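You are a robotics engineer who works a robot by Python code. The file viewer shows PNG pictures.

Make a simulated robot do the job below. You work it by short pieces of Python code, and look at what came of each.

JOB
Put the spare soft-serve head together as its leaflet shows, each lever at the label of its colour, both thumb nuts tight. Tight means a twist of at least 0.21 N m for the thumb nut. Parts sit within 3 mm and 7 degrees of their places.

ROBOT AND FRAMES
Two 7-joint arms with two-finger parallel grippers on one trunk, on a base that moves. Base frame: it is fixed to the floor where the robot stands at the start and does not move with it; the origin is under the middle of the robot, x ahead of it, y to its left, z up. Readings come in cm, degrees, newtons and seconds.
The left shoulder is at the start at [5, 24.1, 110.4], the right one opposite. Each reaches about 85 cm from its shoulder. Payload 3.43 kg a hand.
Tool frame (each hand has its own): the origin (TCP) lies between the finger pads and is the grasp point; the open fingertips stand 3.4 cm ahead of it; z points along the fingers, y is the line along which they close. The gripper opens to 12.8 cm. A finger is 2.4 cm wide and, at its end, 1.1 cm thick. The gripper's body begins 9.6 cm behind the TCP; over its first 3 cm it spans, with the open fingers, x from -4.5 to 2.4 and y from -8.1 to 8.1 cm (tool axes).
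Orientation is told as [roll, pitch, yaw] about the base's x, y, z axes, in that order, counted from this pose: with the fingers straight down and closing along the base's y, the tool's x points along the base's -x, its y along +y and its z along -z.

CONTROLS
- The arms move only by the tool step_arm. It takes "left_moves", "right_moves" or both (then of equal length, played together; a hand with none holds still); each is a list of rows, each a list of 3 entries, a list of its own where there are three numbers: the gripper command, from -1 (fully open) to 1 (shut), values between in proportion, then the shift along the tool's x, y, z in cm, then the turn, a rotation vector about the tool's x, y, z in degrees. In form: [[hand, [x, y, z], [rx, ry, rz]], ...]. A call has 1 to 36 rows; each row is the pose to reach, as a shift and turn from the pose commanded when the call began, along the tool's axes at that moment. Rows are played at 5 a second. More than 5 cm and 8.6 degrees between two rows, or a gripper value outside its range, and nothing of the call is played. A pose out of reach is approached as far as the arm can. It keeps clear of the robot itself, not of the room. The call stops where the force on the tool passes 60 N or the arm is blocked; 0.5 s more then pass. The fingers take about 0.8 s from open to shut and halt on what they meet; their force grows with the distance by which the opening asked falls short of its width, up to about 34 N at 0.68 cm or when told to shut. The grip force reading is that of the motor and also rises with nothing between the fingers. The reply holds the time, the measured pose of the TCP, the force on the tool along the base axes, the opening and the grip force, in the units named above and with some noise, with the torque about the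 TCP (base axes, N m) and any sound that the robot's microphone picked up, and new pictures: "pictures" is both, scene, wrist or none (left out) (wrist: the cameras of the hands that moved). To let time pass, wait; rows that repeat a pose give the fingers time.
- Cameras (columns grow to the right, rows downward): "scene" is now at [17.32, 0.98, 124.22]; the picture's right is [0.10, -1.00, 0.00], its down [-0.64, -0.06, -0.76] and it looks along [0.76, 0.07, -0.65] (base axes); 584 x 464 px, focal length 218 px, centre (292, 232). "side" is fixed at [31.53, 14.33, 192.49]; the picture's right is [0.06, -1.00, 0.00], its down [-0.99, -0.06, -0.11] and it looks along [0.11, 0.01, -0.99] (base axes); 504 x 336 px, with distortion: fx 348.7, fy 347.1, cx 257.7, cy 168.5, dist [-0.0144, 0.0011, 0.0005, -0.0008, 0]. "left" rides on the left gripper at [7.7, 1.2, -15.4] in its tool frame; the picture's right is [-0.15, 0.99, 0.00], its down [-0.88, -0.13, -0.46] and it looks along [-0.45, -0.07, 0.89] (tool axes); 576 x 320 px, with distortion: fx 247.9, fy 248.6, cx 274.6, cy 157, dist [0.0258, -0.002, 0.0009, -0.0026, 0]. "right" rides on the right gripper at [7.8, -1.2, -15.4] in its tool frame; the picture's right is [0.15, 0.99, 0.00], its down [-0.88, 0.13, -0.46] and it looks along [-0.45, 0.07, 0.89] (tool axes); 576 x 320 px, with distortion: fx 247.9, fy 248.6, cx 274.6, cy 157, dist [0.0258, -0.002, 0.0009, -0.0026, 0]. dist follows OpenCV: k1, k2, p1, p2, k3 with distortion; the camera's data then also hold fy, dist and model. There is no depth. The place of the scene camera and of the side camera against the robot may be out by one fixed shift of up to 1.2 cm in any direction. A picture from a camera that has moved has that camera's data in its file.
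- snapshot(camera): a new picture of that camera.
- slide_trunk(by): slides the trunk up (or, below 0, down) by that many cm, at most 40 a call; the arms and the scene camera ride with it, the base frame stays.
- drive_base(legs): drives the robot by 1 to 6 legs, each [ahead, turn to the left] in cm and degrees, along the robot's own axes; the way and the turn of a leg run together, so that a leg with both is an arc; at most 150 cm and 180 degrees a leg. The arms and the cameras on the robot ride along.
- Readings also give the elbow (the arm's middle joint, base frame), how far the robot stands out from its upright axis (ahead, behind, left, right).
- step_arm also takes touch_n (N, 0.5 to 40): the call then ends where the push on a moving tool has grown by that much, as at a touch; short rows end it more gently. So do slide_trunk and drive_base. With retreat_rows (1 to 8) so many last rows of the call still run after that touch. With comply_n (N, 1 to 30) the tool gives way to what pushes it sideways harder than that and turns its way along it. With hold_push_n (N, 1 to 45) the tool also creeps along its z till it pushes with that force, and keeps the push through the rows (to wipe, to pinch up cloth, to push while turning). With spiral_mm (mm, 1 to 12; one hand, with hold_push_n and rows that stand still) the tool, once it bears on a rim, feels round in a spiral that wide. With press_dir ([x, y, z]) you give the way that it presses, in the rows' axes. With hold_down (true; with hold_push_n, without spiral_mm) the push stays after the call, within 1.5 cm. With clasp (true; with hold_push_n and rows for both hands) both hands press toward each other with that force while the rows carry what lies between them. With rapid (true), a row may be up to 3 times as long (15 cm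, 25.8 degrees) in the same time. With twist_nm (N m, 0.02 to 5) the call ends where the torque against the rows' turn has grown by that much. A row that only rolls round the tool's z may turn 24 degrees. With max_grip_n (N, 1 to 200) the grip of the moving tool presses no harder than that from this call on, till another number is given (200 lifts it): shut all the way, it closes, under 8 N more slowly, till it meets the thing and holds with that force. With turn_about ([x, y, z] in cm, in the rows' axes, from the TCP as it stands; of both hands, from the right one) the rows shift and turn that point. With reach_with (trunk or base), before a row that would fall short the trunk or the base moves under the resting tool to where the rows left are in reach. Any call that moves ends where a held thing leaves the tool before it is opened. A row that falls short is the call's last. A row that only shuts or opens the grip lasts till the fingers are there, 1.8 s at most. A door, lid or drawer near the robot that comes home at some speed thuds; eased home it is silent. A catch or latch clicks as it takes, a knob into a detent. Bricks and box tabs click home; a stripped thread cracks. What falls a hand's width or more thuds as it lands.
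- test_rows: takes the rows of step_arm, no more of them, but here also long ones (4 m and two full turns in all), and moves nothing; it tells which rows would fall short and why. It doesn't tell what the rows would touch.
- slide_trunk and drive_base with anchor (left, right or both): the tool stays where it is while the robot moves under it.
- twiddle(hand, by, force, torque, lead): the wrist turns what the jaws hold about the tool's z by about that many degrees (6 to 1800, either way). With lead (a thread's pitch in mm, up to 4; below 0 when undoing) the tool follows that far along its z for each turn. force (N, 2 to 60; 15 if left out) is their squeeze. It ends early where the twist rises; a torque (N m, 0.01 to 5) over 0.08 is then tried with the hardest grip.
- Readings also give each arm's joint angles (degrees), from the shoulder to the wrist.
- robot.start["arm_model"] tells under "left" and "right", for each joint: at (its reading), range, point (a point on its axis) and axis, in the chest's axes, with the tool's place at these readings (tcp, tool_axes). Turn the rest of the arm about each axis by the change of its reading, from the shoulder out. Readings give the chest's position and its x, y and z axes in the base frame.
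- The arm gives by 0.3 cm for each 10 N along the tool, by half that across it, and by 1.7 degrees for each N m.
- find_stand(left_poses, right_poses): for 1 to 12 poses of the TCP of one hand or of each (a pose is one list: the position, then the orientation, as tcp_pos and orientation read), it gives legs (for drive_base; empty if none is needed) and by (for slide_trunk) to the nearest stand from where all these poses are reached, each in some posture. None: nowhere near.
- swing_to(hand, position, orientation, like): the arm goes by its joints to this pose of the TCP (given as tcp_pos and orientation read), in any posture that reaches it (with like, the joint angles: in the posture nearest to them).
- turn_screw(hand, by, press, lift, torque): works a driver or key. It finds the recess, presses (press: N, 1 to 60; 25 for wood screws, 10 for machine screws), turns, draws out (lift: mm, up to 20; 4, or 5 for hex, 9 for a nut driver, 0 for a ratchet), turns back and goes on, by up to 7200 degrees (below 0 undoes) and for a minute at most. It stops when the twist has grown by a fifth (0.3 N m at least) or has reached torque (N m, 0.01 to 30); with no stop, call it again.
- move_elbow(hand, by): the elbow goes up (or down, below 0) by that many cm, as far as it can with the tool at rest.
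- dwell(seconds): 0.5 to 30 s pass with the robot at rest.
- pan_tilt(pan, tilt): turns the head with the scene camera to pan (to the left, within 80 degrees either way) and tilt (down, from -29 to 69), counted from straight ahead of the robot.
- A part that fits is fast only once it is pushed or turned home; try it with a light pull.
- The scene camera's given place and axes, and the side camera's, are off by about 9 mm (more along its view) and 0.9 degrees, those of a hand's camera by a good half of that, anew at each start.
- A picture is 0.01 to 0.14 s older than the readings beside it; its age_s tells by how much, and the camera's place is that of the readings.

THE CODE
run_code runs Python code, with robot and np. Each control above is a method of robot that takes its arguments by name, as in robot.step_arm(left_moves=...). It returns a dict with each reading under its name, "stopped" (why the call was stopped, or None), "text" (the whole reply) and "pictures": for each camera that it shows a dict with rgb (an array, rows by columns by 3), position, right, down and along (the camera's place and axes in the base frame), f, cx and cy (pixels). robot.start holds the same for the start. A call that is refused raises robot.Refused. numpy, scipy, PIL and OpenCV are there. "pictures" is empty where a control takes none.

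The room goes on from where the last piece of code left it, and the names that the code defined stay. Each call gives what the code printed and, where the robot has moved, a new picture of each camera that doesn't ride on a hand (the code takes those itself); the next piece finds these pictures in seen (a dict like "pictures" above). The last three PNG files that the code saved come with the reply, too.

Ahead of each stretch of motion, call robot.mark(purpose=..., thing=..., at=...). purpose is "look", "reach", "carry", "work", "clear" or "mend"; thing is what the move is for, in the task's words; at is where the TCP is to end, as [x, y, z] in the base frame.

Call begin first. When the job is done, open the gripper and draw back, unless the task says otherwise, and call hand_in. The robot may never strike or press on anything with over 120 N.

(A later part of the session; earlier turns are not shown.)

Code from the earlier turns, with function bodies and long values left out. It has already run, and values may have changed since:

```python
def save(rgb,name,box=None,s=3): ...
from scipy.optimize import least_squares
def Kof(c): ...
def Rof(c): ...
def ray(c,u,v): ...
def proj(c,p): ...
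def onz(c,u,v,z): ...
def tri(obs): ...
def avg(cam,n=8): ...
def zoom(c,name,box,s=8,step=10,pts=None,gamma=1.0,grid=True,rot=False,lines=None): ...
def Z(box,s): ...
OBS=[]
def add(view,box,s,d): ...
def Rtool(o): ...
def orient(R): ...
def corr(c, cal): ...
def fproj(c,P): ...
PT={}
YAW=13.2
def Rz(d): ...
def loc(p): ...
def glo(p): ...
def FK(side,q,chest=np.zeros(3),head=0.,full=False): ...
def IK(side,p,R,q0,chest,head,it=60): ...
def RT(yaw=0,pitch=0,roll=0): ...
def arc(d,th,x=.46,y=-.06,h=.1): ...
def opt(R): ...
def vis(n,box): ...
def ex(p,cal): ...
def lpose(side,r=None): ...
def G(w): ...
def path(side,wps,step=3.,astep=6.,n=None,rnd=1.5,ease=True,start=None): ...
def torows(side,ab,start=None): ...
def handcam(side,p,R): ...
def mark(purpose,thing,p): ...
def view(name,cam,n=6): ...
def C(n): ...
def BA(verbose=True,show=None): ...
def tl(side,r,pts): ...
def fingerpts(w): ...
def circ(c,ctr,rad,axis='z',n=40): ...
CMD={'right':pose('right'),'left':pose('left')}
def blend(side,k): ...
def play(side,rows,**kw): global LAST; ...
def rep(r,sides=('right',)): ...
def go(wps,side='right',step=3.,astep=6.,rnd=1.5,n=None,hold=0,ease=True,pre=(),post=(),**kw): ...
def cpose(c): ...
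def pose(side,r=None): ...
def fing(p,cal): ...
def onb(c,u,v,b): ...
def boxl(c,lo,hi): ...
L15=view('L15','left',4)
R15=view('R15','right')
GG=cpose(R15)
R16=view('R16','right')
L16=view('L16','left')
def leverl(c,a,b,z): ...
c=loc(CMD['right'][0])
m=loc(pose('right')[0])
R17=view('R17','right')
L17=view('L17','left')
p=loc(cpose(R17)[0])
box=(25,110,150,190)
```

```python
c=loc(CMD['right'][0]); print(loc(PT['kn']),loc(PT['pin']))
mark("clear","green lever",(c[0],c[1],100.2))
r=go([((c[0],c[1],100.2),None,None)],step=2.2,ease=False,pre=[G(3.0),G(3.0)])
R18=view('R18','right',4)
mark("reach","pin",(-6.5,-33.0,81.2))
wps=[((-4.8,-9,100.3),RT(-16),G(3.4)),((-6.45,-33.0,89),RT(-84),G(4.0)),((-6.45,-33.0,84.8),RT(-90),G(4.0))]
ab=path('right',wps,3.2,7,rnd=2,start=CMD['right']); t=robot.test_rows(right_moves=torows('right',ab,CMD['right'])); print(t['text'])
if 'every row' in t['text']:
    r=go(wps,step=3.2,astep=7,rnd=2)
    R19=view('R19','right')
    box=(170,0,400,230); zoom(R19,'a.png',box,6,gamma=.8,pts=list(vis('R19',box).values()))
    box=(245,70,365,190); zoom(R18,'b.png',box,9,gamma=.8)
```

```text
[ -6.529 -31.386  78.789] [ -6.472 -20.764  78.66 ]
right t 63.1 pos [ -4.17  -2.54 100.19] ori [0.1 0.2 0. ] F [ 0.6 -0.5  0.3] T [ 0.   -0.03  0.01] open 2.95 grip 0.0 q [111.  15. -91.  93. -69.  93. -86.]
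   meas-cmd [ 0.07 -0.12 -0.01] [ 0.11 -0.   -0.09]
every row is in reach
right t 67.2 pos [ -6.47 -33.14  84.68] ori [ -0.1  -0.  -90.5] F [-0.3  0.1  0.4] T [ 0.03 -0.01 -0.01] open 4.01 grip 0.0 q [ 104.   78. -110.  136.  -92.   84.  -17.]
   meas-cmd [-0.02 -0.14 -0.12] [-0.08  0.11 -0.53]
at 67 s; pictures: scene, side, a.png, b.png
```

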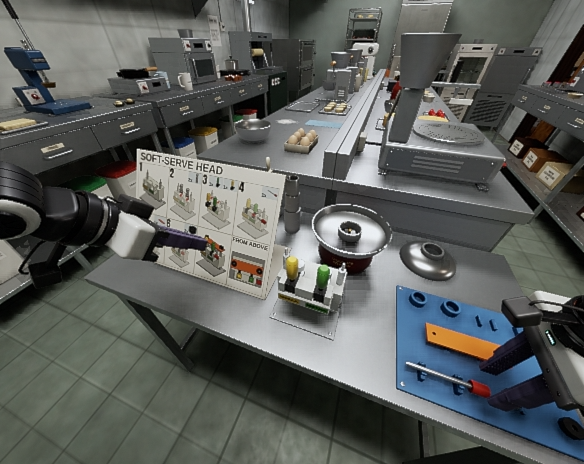

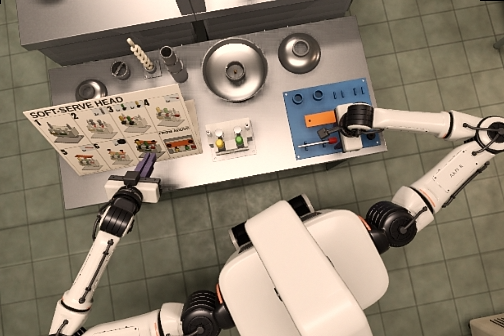

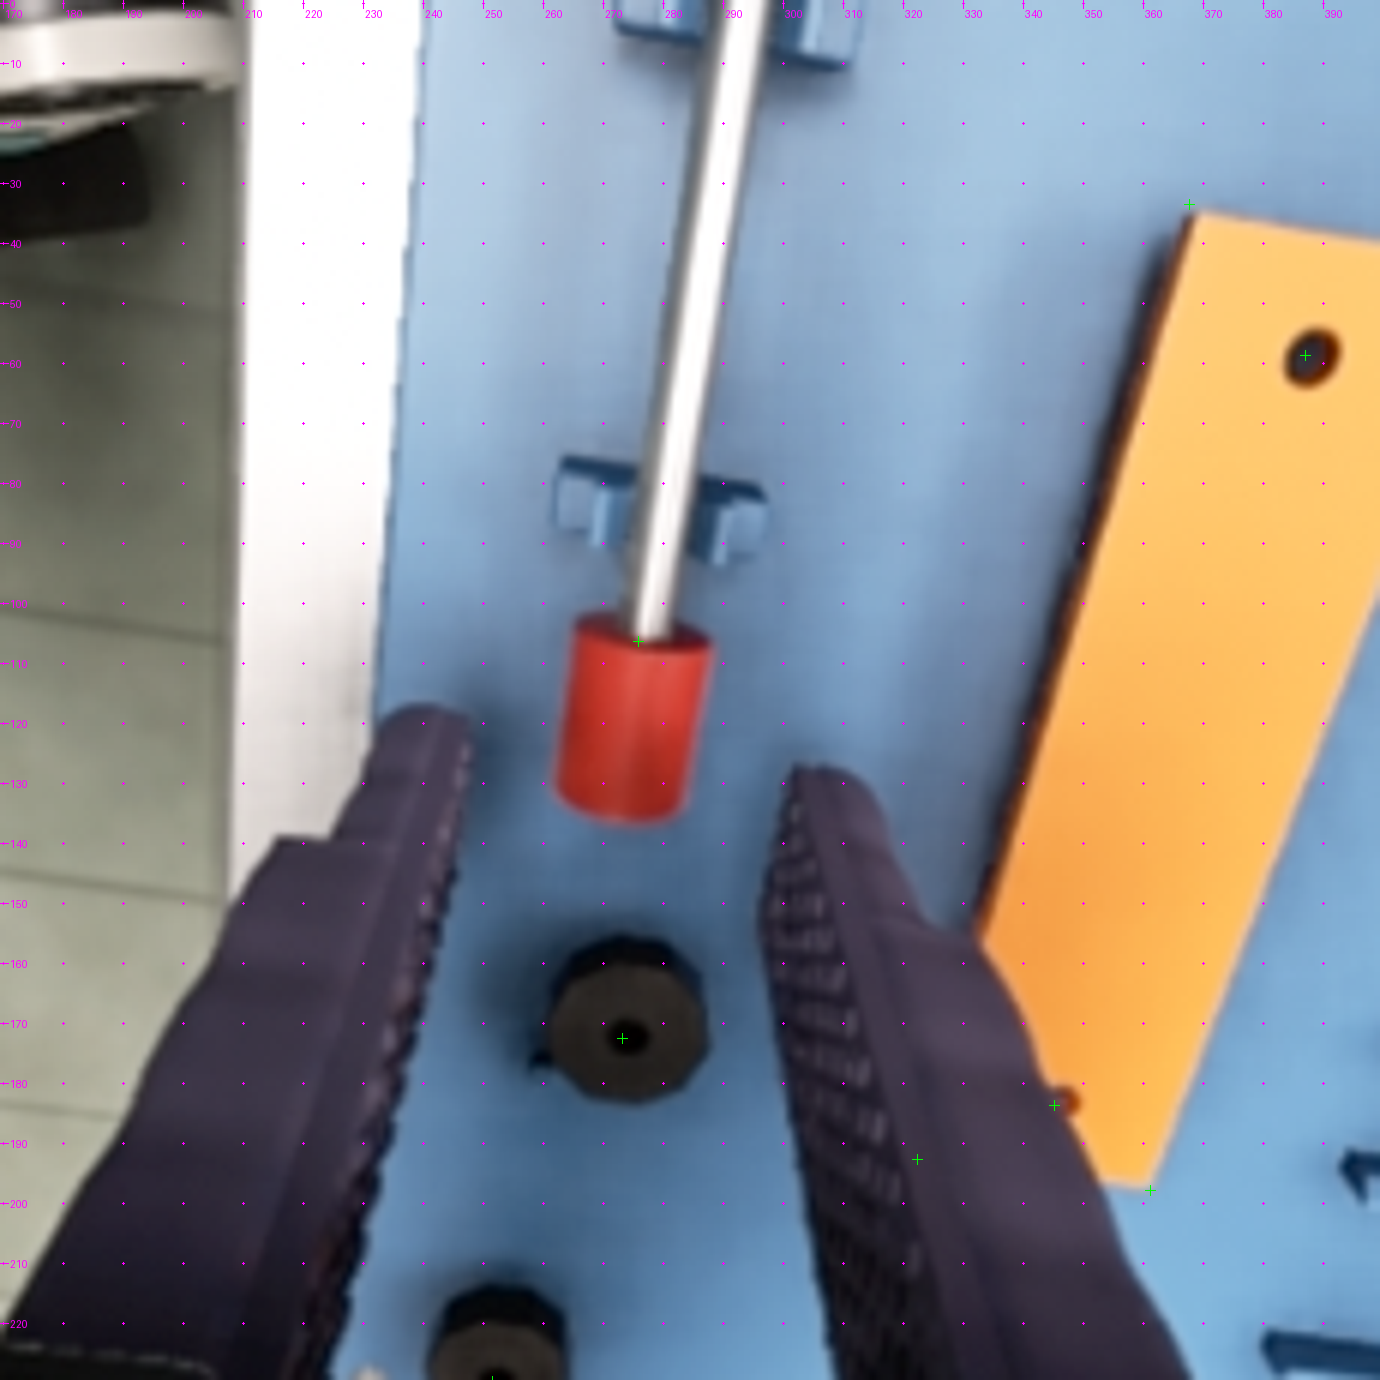

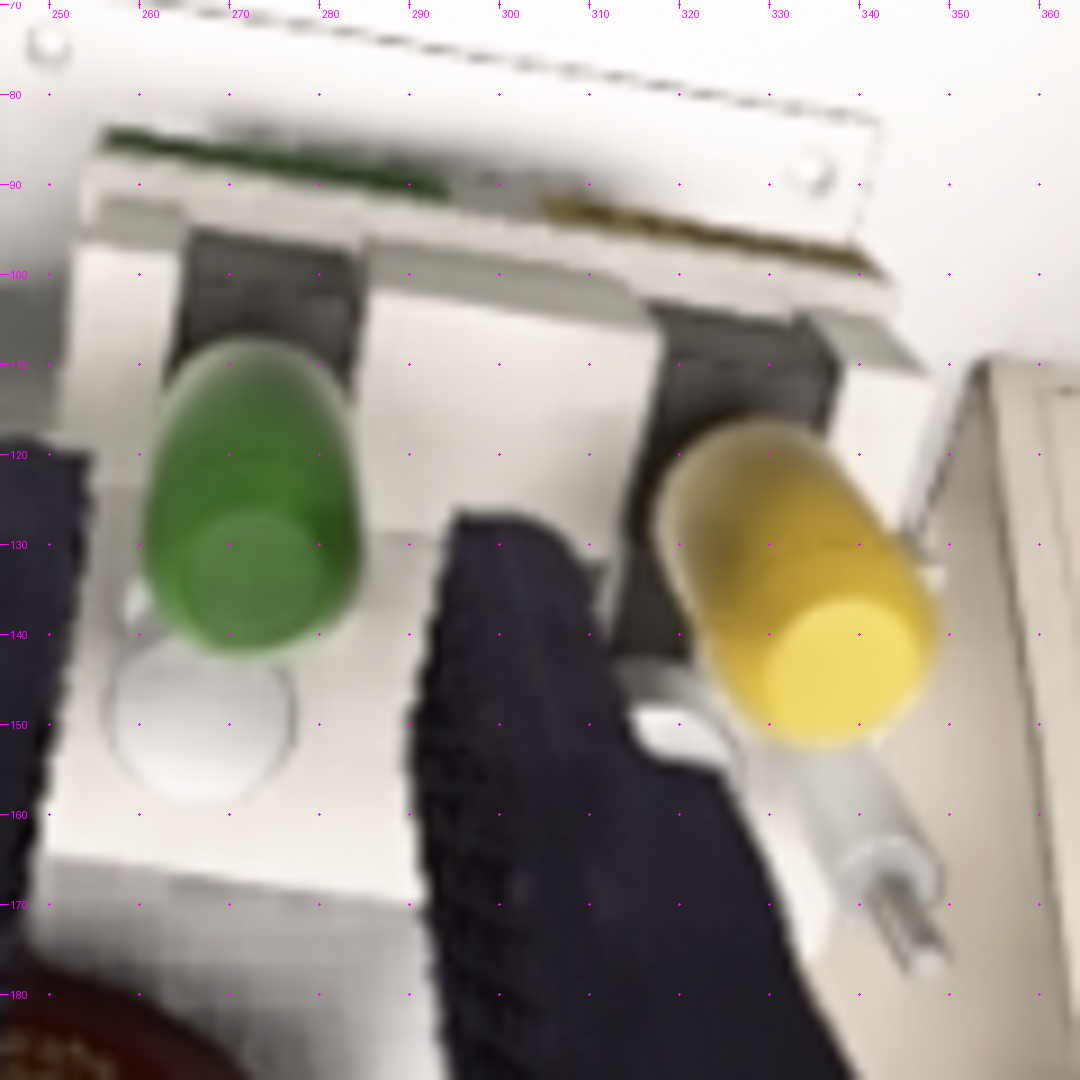

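```python
OBS[:]=[o for o in OBS if o[1]!='kn']
add('R19',(170,0),6,dict(hL=(1312,358),pFL=(1195,210),pBR=(1149,1189),n1=(629,1037),kn=(645,631)))
add('R1',(70,0),7,dict(kn=(917,316))); add('L1',(0,55),9,dict(kn=(655,261))); add('S1',(390,265),7,dict(kn=(567,845))); add('R0',(205,135),9,dict(kn=(829,331)))
add('R18',(245,70),9,dict(bsR=(48,47),bsL=(811,174),mFR=(368,284),mFL=(664,333),lFL=(932,376),lFR=(843,366),rFR=(72,241),sL=(927,958),poL=(890,882)))
OBS[:]=[o for o in OBS if o[0]!='R12']
BA(show=['kn','pin','hL','hR','n1','n2','pFL','pBL','pBR','pFR','sL','sR','poL','poR','mFR','rFR','hLi','tFL'])
cR=C('R19'); f=Z((170,0),6)
for nm,uv in dict(top=(741,0),mid=(696,310),knob=(651,620),rear=(620,798),kl=(574,622),kr=(714,643)).items(): print(nm,loc(onz(cR,*f(*uv),78.75)))
zoom(R19,'a.png',(255,0,320,145),10)
```

```text
cost 165.21550783492847 807
scene [-1.376  0.531  0.33  -0.257  1.04  -0.049] +- [0.08 0.12 0.12 0.15 0.11 0.08]
side [-0.582  0.494  0.335 -0.422 -0.196  0.671] +- [0.51 0.51 0.26 0.27 0.26 0.11]
right [ 0.079 -0.166  0.813 -0.323  0.336 -0.703] +- [0.03 0.03 0.05 0.08 0.07 0.05]
left [ 0.048  0.321 -0.461 -0.667 -0.158 -0.346] +- [0.06 0.09 0.07 0.1  0.07 0.07]
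S0 [ 0.211  0.088 -0.336 -0.137 -0.073  0.041]
D0 [-0.001  0.001  0.    -0.003 -0.001  0.004]
R0 [ 0.042 -0.016 -0.002  0.037  0.035 -0.005]
L0 [ 0.01   0.013 -0.005 -0.067  0.02  -0.022]
S1 [-0.002  0.     0.002  0.006  0.01  -0.003]
L1 [-0.011  0.003 -0.008  0.009 -0.057  0.008]
R1 [-0.006  0.012  0.023 -0.053 -0.035  0.002]
R2 [-0.006 -0.009  0.036 -0.001  0.002  0.038]
L2 [ 0.009 -0.002  0.007  0.006  0.042 -0.006]
R4 [-0.014  0.02   0.001 -0.015 -0.012 -0.021]
R5 [-0.022 -0.014 -0.003  0.014 -0.016 -0.002]
R6 [ 0.01  -0.041 -0.009  0.039  0.015  0.01 ]
R8 [-0.029 -0.057 -0.03   0.066 -0.031 -0.025]
R9 [-0.012 -0.014 -0.052  0.027  0.01   0.   ]
R10 [-0.02   0.043  0.018 -0.037 -0.032 -0.006]
R18 [-0.004  0.037  0.021 -0.034 -0.015  0.015]
R19 [-0.024  0.003 -0.013 -0.008 -0.009 -0.028]
hL [  1.46 -26.46  78.69] +- [0.03 0.03 0.07] S0:0.1 D0:0.1 R0:0.1 L0:0.2 S1:0.2 R1:0.1 L1:0.1 R2:0.3 L2:0.2 R19:0.2
hLi [-3.9   4.05 88.47] +- [0.03 0.05 0.11] R4:0.2 R5:0.2 R0:0.1
hR [  1.48 -38.07  78.68] +- [0.05 0.04 0.07] S0:0.1 D0:0.0 R0:0.1 L0:0.2 S1:0.1 R1:0.1 L1:0.2
kn [ -6.51 -31.28  78.8 ] +- [0.04 0.04 0.12] R19:0.5 R1:0.4 L1:0.1 S1:0.7 R0:0.2
mFR [-5.25 -1.45 89.62] +- [0.02 0.02 0.06] S0:0.4 D0:0.4 L0:0.2 R0:0.4 S1:0.1 L1:0.3 L2:0.4 R4:0.2 R8:0.4 R9:0.4 R18:0.6
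n1 [ -5.71 -38.1   78.3 ] +- [0.05 0.05 0.1 ] S0:0.1 D0:0.2 R0:0.1 S1:0.2 R1:0.2 L1:0.1 R19:0.2
n2 [ -7.01 -45.78  78.31] +- [0.07 0.07 0.1 ] S0:0.1 D0:0.1 R0:0.2 S1:0.2
pBL [  3.48 -25.01  78.69] +- [0.04 0.03 0.07] S0:0.2 D0:0.2 R0:0.2 L0:0.4 S1:0.2 R1:0.2 L1:0.2 R2:0.4 L2:0.2
pBR [  3.54 -39.5   78.67] +- [0.04 0.03 0.07] S0:0.3 D0:0.2 R0:0.1 L0:0.3 S1:0.2 R1:0.4 L1:0.1 R2:0.3 R10:0.1 R19:0.5
pFL [ -0.57 -25.04  78.68] +- [0.04 0.03 0.07] S0:0.1 D0:0.2 R0:0.2 L0:0.3 S1:0.3 R1:0.2 L1:0.5 R19:0.3
pFR [ -0.5  -39.47  78.69] +- [0.05 0.04 0.07] S0:0.4 D0:0.2 R0:0.4 L0:0.3 S1:0.7 R1:0.2 L1:0.2
pin [ -6.44 -20.77  78.61] +- [0.06 0.04 0.12] S0:0.2 D0:0.5 R0:0.4 L0:0.6 S1:0.2 R1:0.7 L1:0.2
poL [ 0.74  6.05 90.81] +- [0.03 0.03 0.06] S0:0.4 L0:0.1 R0:0.2 S1:0.6 L1:0.4 L2:0.1 R8:0.1 R9:0.0 R18:0.7
poR [ 0.74 -5.58 90.79] +- [0.03 0.03 0.07] S0:0.2 L0:0.3 S1:0.1 R1:0.3 L2:0.7 R4:0.2
rFR [-5.25 -4.77 89.62] +- [0.03 0.03 0.06] L2:0.2 L1:0.2 S1:0.2 R0:0.2 R8:0.4 R9:0.7 R18:1.0
sL [ 0.69  6.05 92.67] +- [0.04 0.04 0.08] S0:0.1 R0:0.1 R8:0.3 R18:0.3
sR [ 0.72 -5.56 92.67] +- [0.04 0.03 0.08] S0:0.2 L0:0.2 S1:0.1 R1:0.3 R4:0.1
tFL [ -9.55 -20.76  76.77] +- [0.04 0.04 0.09] S0:0.4 D0:0.2 R0:0.4 L0:0.4 S1:0.2 R1:0.1 L1:0.2
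top [ -6.517 -23.759  78.75 ]
mid [ -6.481 -27.083  78.75 ]
knob [ -6.432 -31.09   78.75 ]
rear [ -6.473 -33.786  78.75 ]
kl [ -7.492 -31.281  78.75 ]
kr [ -5.504 -31.278  78.75 ]
at 67 s; pictures: a.png
```

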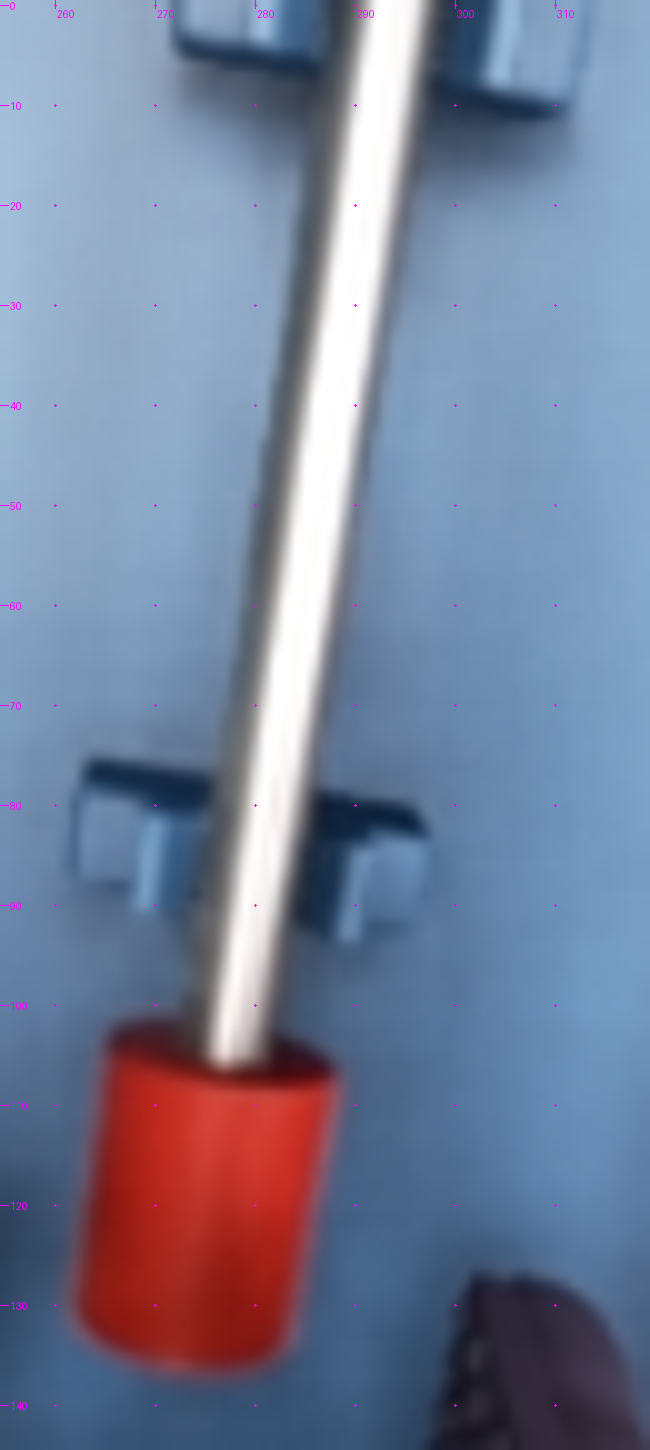

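```python
mark("reach","pin",(-6.5,-32.75,81.15))
r=go([((-6.5,-32.7,82.5),RT(-89.8),G(3.4)),((-6.5,-32.7,81.15),RT(-89.8),G(3.0))],step=1.6,post=[1.0])
R20=view('R20','right'); GP=cpose(R20); print(loc(GP[0]))
zoom(R20,'a.png',(225,0,335,175),7)
```

```text
right t 69.2 pos [ -6.47 -32.8   81.02] ori [  0.   -0.1 -90. ] F [-0.1 -0.1 -0.2] T [-0.01 -0.05  0.01] open 1.87 grip 34.1 q [ 102.   76. -116.  135.  -99.   78.  -16.]
   meas-cmd [ 0.03 -0.1  -0.13] [-0.06 -0.03 -0.15]
[ -6.467 -32.8    81.019]
at 69 s; pictures: scene, side, a.png
```

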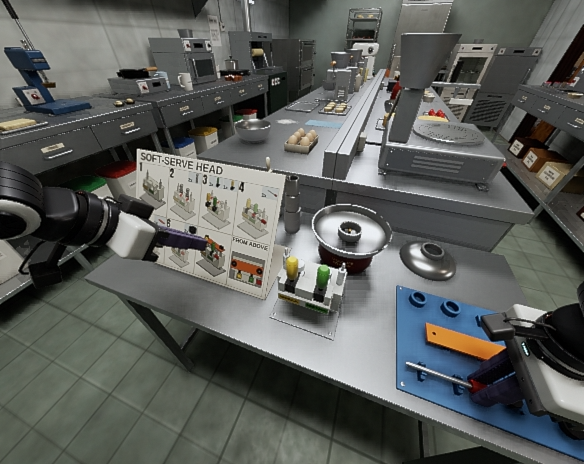

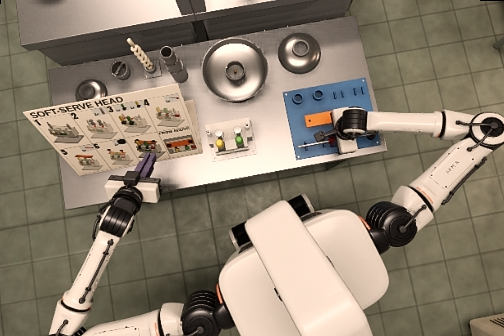

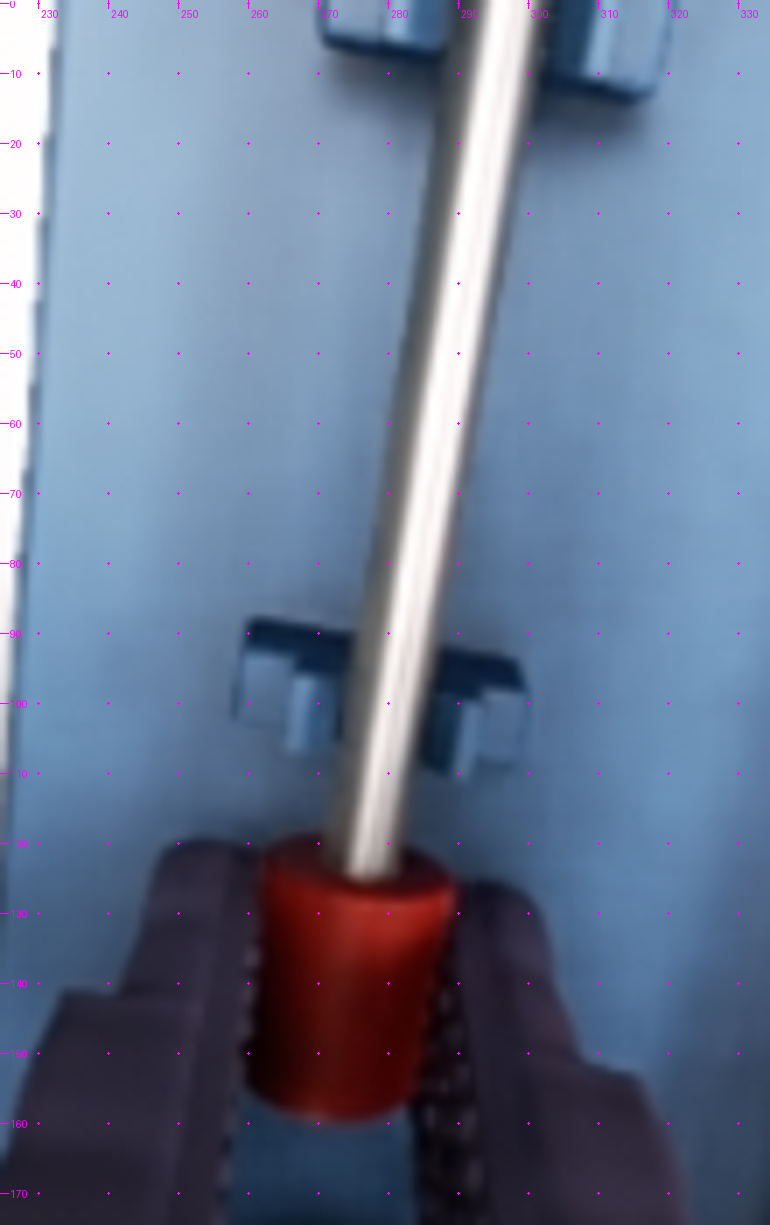

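```python
mark("carry","pin",(-3.87,-6.3,90.62))
c=loc(CMD['right'][0])
r=go([((c[0],c[1],84.5),RT(-89.8),None),((-3.88,-26,90.65),None,None),((-3.88,-20.4,90.65),None,None)],step=2.5,rnd=2)
R21=view('R21','right'); L21=view('L21','left',8); S21=view('S21','scene',8)
p=loc(cpose(R21)[0]); print(p)
def axl(c,a,z,b0,b1): return [fproj(c,glo([[a,b,z] for b in np.linspace(b0,b1,8)]))]
zoom(R21,'a.png',(225,0,335,175),7,lines=axl(C('R21'),-3.88,88.36,-22,-9))
zoom(L21,'b.png',(0,140,80,200),18,lines=axl(C('L21'),-3.88,88.36,-22,-4.77),gamma=.8,step=5)
zoom(S21,'c.png',(320,275,420,345),14,lines=axl(C('S21'),-3.88,88.36,-22,-4.77))
```

```text
right t 71.7 pos [ -3.74 -20.5   90.56] ori [  0.1  -0.  -90. ] F [-0.3 -0.1  0. ] T [ 0.    0.01 -0.02] open 1.87 grip 34.5 q [ 110.   50. -105.  124.  -79.   84.   -2.]
   meas-cmd [ 0.14 -0.1  -0.09] [ 0.01 -0.06 -0.24]
[ -3.74  -20.503  90.562]
at 72 s; pictures: scene, side, a.png, b.png, c.png
```

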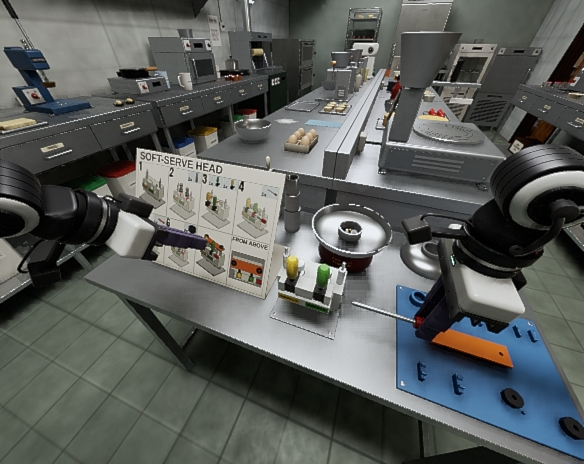

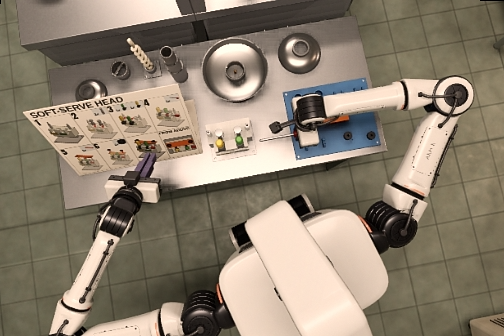

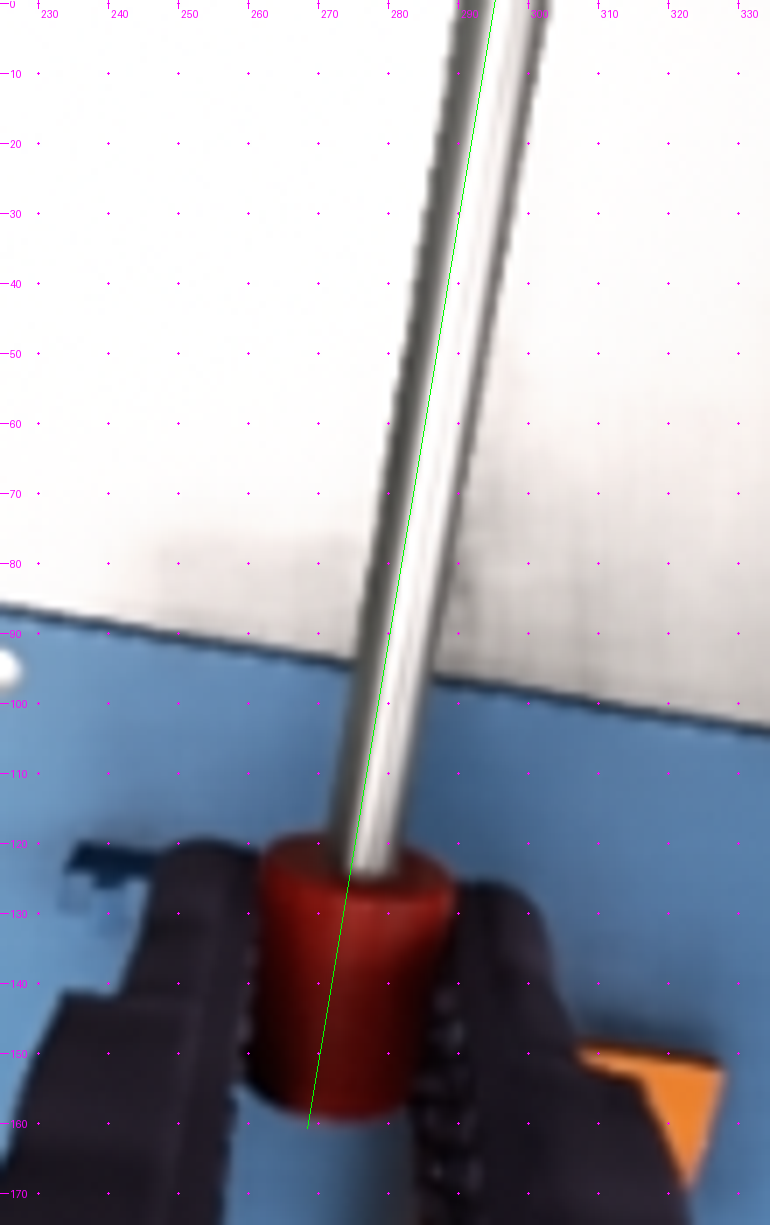

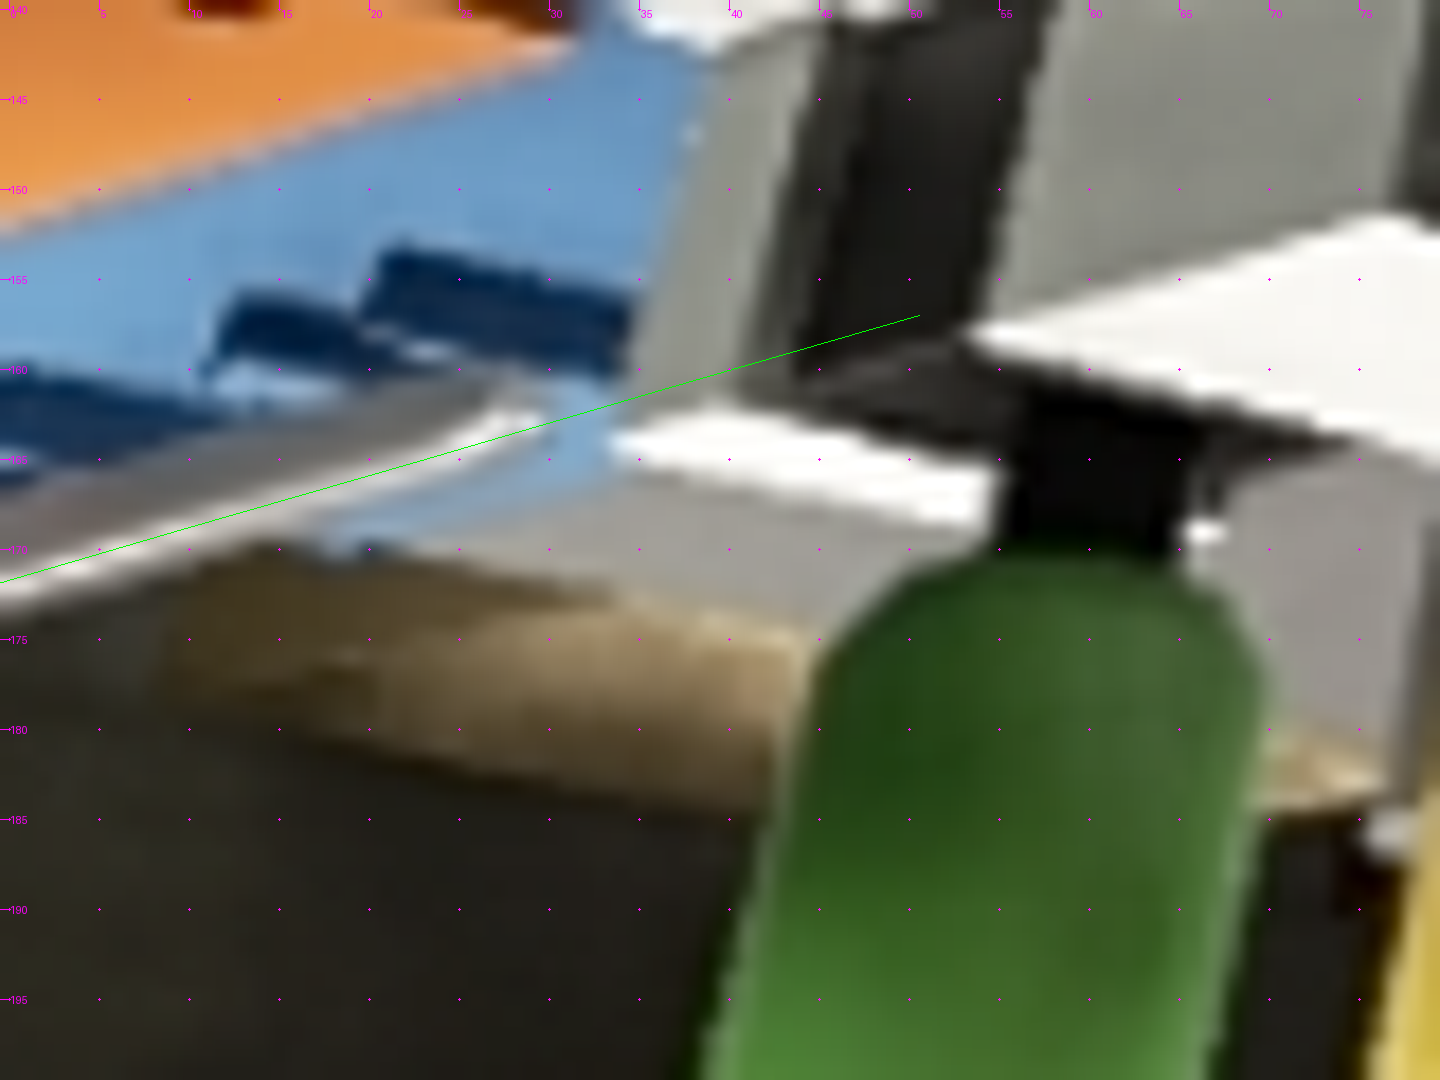

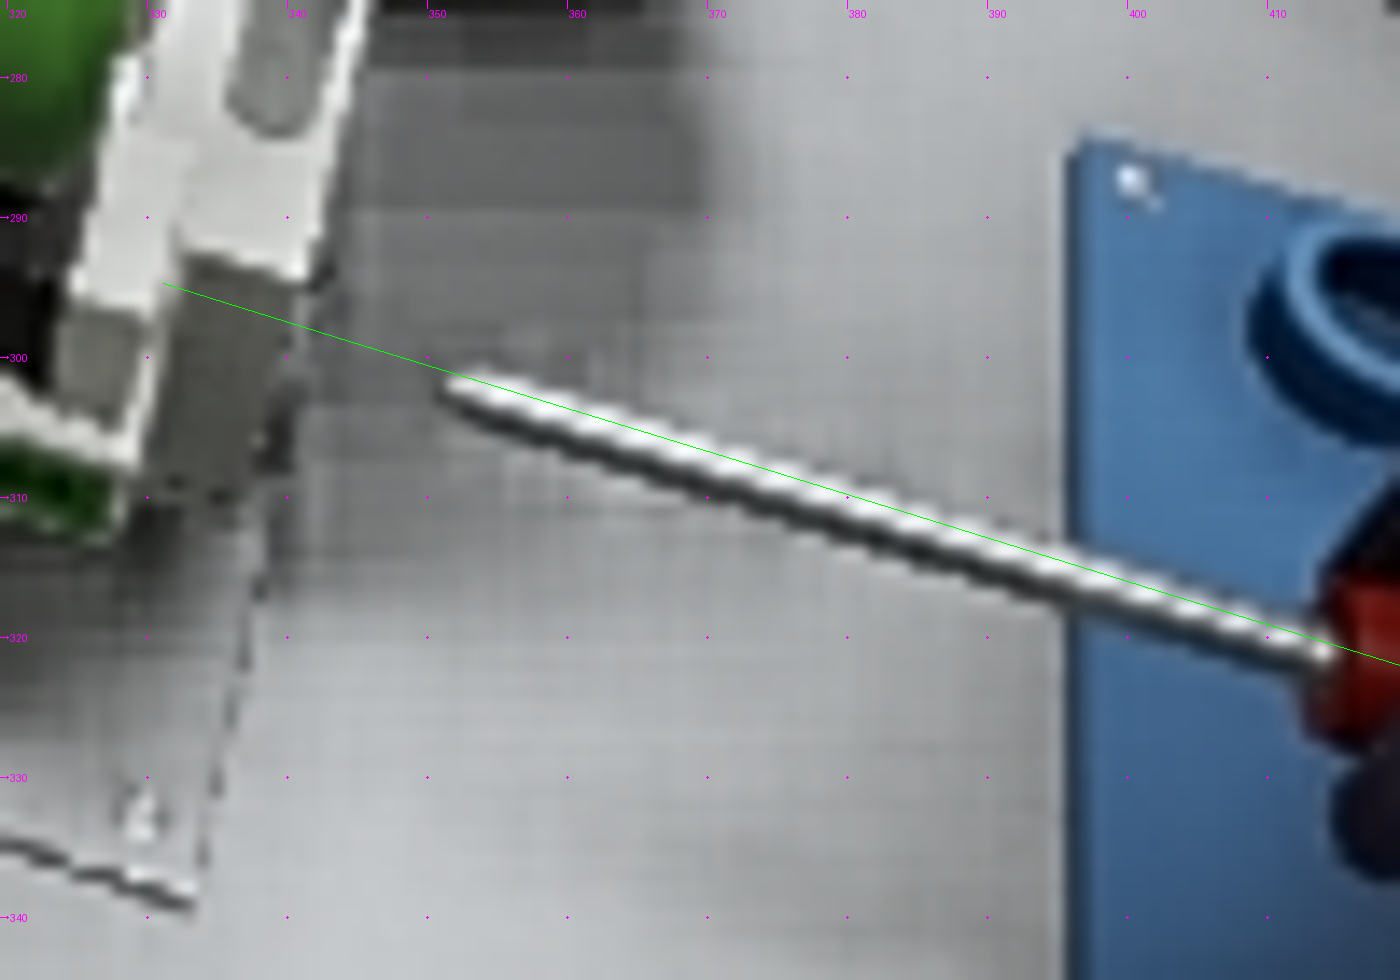

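```python
fr=Z((225,0),7); fl=Z((0,140),18); fs=Z((320,275),14)
def linefit(sets,x0=(-3.88,88.3,0,0),b0=-8.5):
    def res(x):
        r=[]
        for c,uvs,w in sets:
            A=glo([x[0],b0,x[1]]); B=glo([x[0]-10*x[2],b0-10,x[1]-10*x[3]]); o=np.array(c['position'])
            n=np.cross(A-o,B-o); n/=np.linalg.norm(n)
            for uv in uvs: r.append(w*(ray(c,*uv)[1]@n)*np.linalg.norm((A+B)/2-o))
        return r
    s=least_squares(res,x0); return s.x,np.round(s.fun,3)
# biases from fixed features near the hole
bl=np.mean([np.array(fl(*uv))-fproj(C('L21'),PT[k])[0] for k,uv in dict(rFR=(600,440),mFR=(962,333),mFL=(1385,210)).items()],0)
bs=np.mean([np.array(fs(*uv))-fproj(C('S21'),PT[k])[0] for k,uv in dict(bFR=(305,280),bsR=(140,815),rFR=(152,315),tBL=(1132,181)).items()],0)
print(bl,bs)
sR=(C('R21'),[fr(502.5,10),fr(402.5,600),fr(367,820)],1.)
sL=(C('L21'),[np.array(fl(*q))-bl for q in[(0,555),(450,425),(545,398)]],1.)
sS=(C('S21'),[np.array(fs(*q))-bs for q in[(500,403),(1000,559),(1290,649)]],1.)
for nm,s_ in dict(all=[sR,sL,sS],RS=[sR,sS],LS=[sL,sS],RL=[sR,sL]).items(): print(nm,*linefit(s_))
print(loc(tri([(C('L21'),*(np.array(fl(545,398))-bl)),(C('S21'),*(np.array(fs(440,385))-bs))])[0]))
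for v,k,b in[('L2','holeL',5.22),('R0','holeR',-4.78),('R0','hMr',-1.46),('R0','hLi',4.12),('R1','holeR',-4.78)]:
    o=[o for o in OBS if o[0]==v and o[1]==k][0]; print(v,k,onb(C(v),o[2],o[3],b))
print(loc(CMD['right'][0]),orient(Rz(-YAW)@CMD['right'][1]))
```

```text
[-1.036 -0.028] [-0.195 -0.037]
all [-3.874 88.182 -0.009  0.025] [-0.055 -0.008 -0.007 -0.076 -0.019 -0.009  0.082  0.05   0.027]
RS [-3.783 87.899 -0.     0.003] [-0.003  0.009 -0.006 -0.001  0.002 -0.001]
LS [-4.103 88.363 -0.002  0.005] [-0.     0.002 -0.001 -0.001  0.002 -0.001]
RL [-3.798 88.137 -0.     0.004] [-0.003  0.009 -0.006 -0.     0.002 -0.001]
[-3.851 -8.477 88.101]
L2 holeL [-3.858  5.22  88.305]
R0 holeR [-3.894 -4.78  88.378]
R0 hMr [-3.841 -1.46  88.329]
R0 hLi [-3.824  4.12  88.393]
R1 holeR [-3.891 -4.78  88.299]
[ -3.845 -20.426  90.628] [  0.015  -0.001 -89.859]
at 72 s; pictures: none, as the robot has not moved
```

```python
c=loc(CMD['right'][0])
mark("work","pin through the lugs and levers",(-3.85,-6.3,90.78))
r=go([((c[0]-.02,c[1]+1.5,c[2]+.17),None,None),((c[0]-.04,-6.05,c[2]+.17),None,None)],step=.6,rnd=.3,touch_n=8)
R22=view('R22','right'); L22=view('L22','left'); S22=view('S22','scene')
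zoom(R22,'a.png',(200,0,370,175),7)
zoom(L22,'b.png',(0,110,150,220),9,gamma=.8,rot=True,grid=False)
zoom(S22,'c.png',(270,250,400,345),11)
```

```text
right t 78.0 pos [-3.78 -6.36 90.72] ori [  0.   -0.5 -90. ] F [-0.8 -6.1 -5. ] T [-0.14  0.    0.02] open 1.87 grip 34.6 q [ 106.   22. -101.  104.  -76.   82.    6.]
   meas-cmd [ 0.11 -0.31 -0.08] [-0.47 -0.12 -0.13]
at 78 s; pictures: scene, side, a.png, b.png, c.png
```

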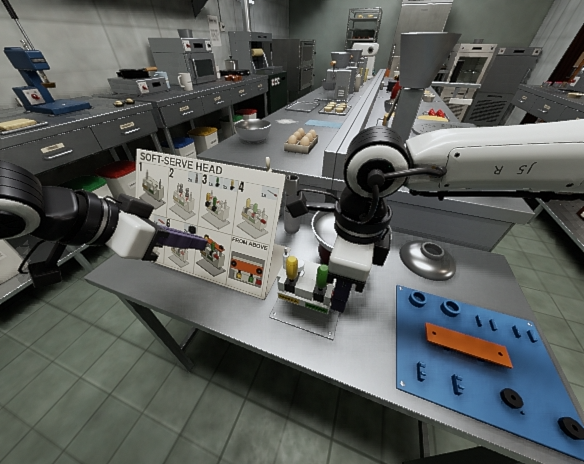

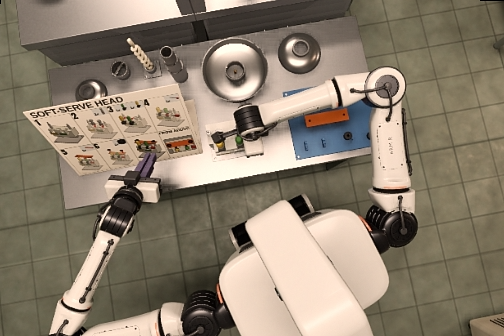

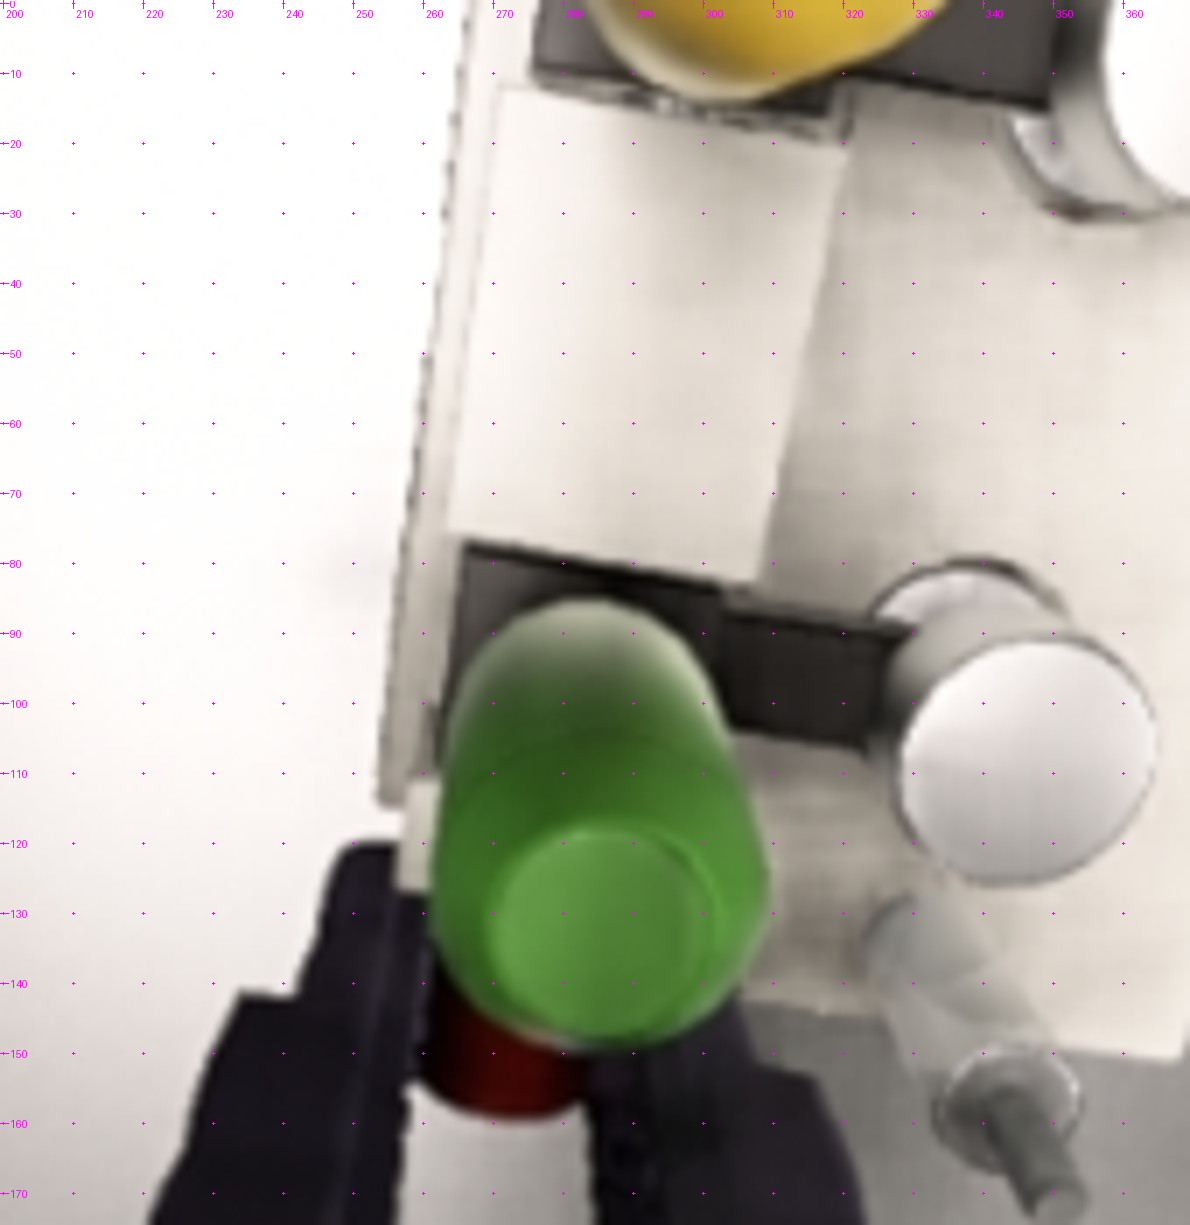

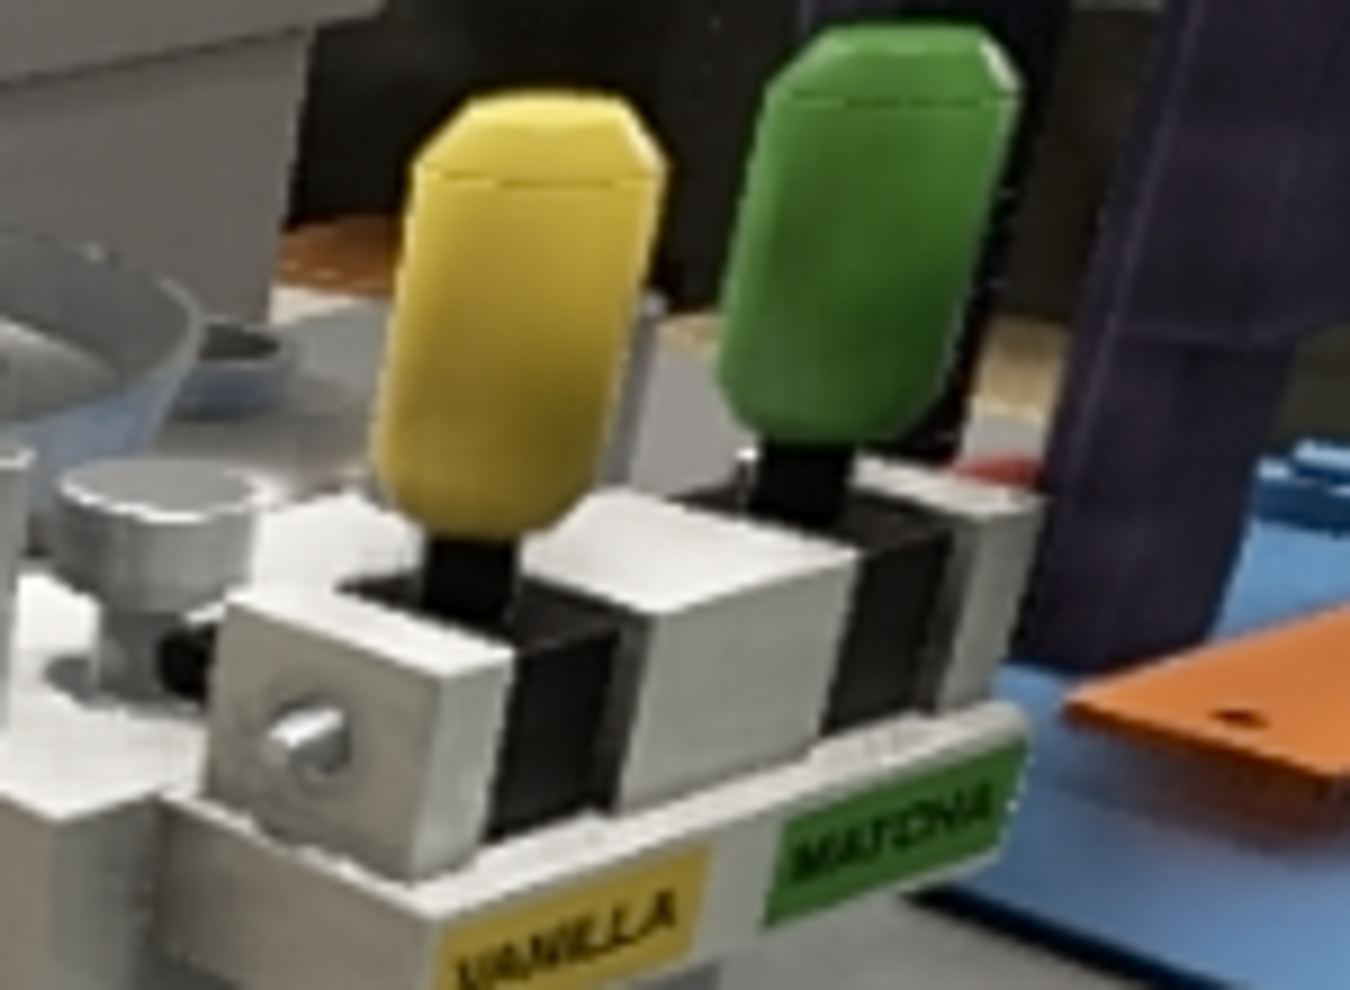

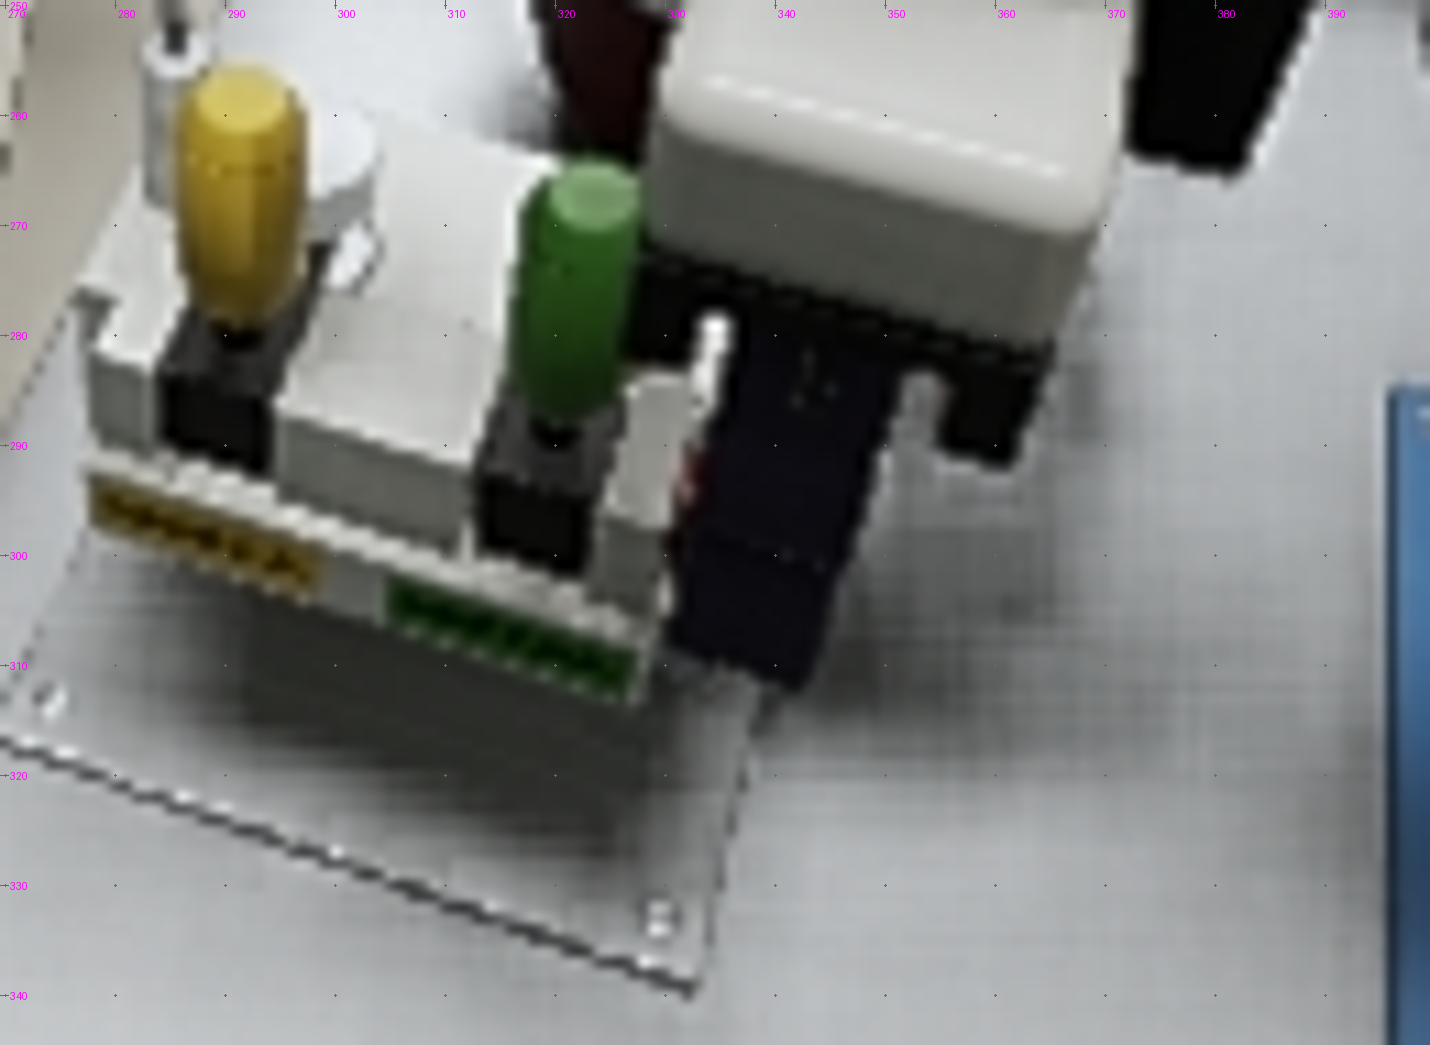

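```python
c=loc(CMD['right'][0]); print(c)
r=go([((c[0]-.03,c[1]+.35,c[2]-.1),None,None)],step=.18,ease=False,touch_n=12)
print(r['text'][:0], [k for k in r if k not in robot.start])
L23=view('L23','left'); zoom(L23,'b.png',(95,120,135,155),25,step=5,pts=fproj(C('L23'),glo([[-3.87,b,88.33] for b in(5.22,5.5,5.75,6.0)])))
```

```text
[-3.885 -6.05  90.798]
right t 78.8 pos [-3.75 -6.18 90.84] ori [  0.1  -0.6 -90. ] F [  0.8 -11.7  -2. ] T [-0.18 -0.03  0.01] open 1.87 grip 34.2 q [ 107.   21. -102.  104.  -76.   81.    6.]
   meas-cmd [ 0.16 -0.48  0.14] [-0.57 -0.25 -0.19]
 ["right joints allow a turn about the tool's z of"]
at 79 s; pictures: scene, side, b.png
```

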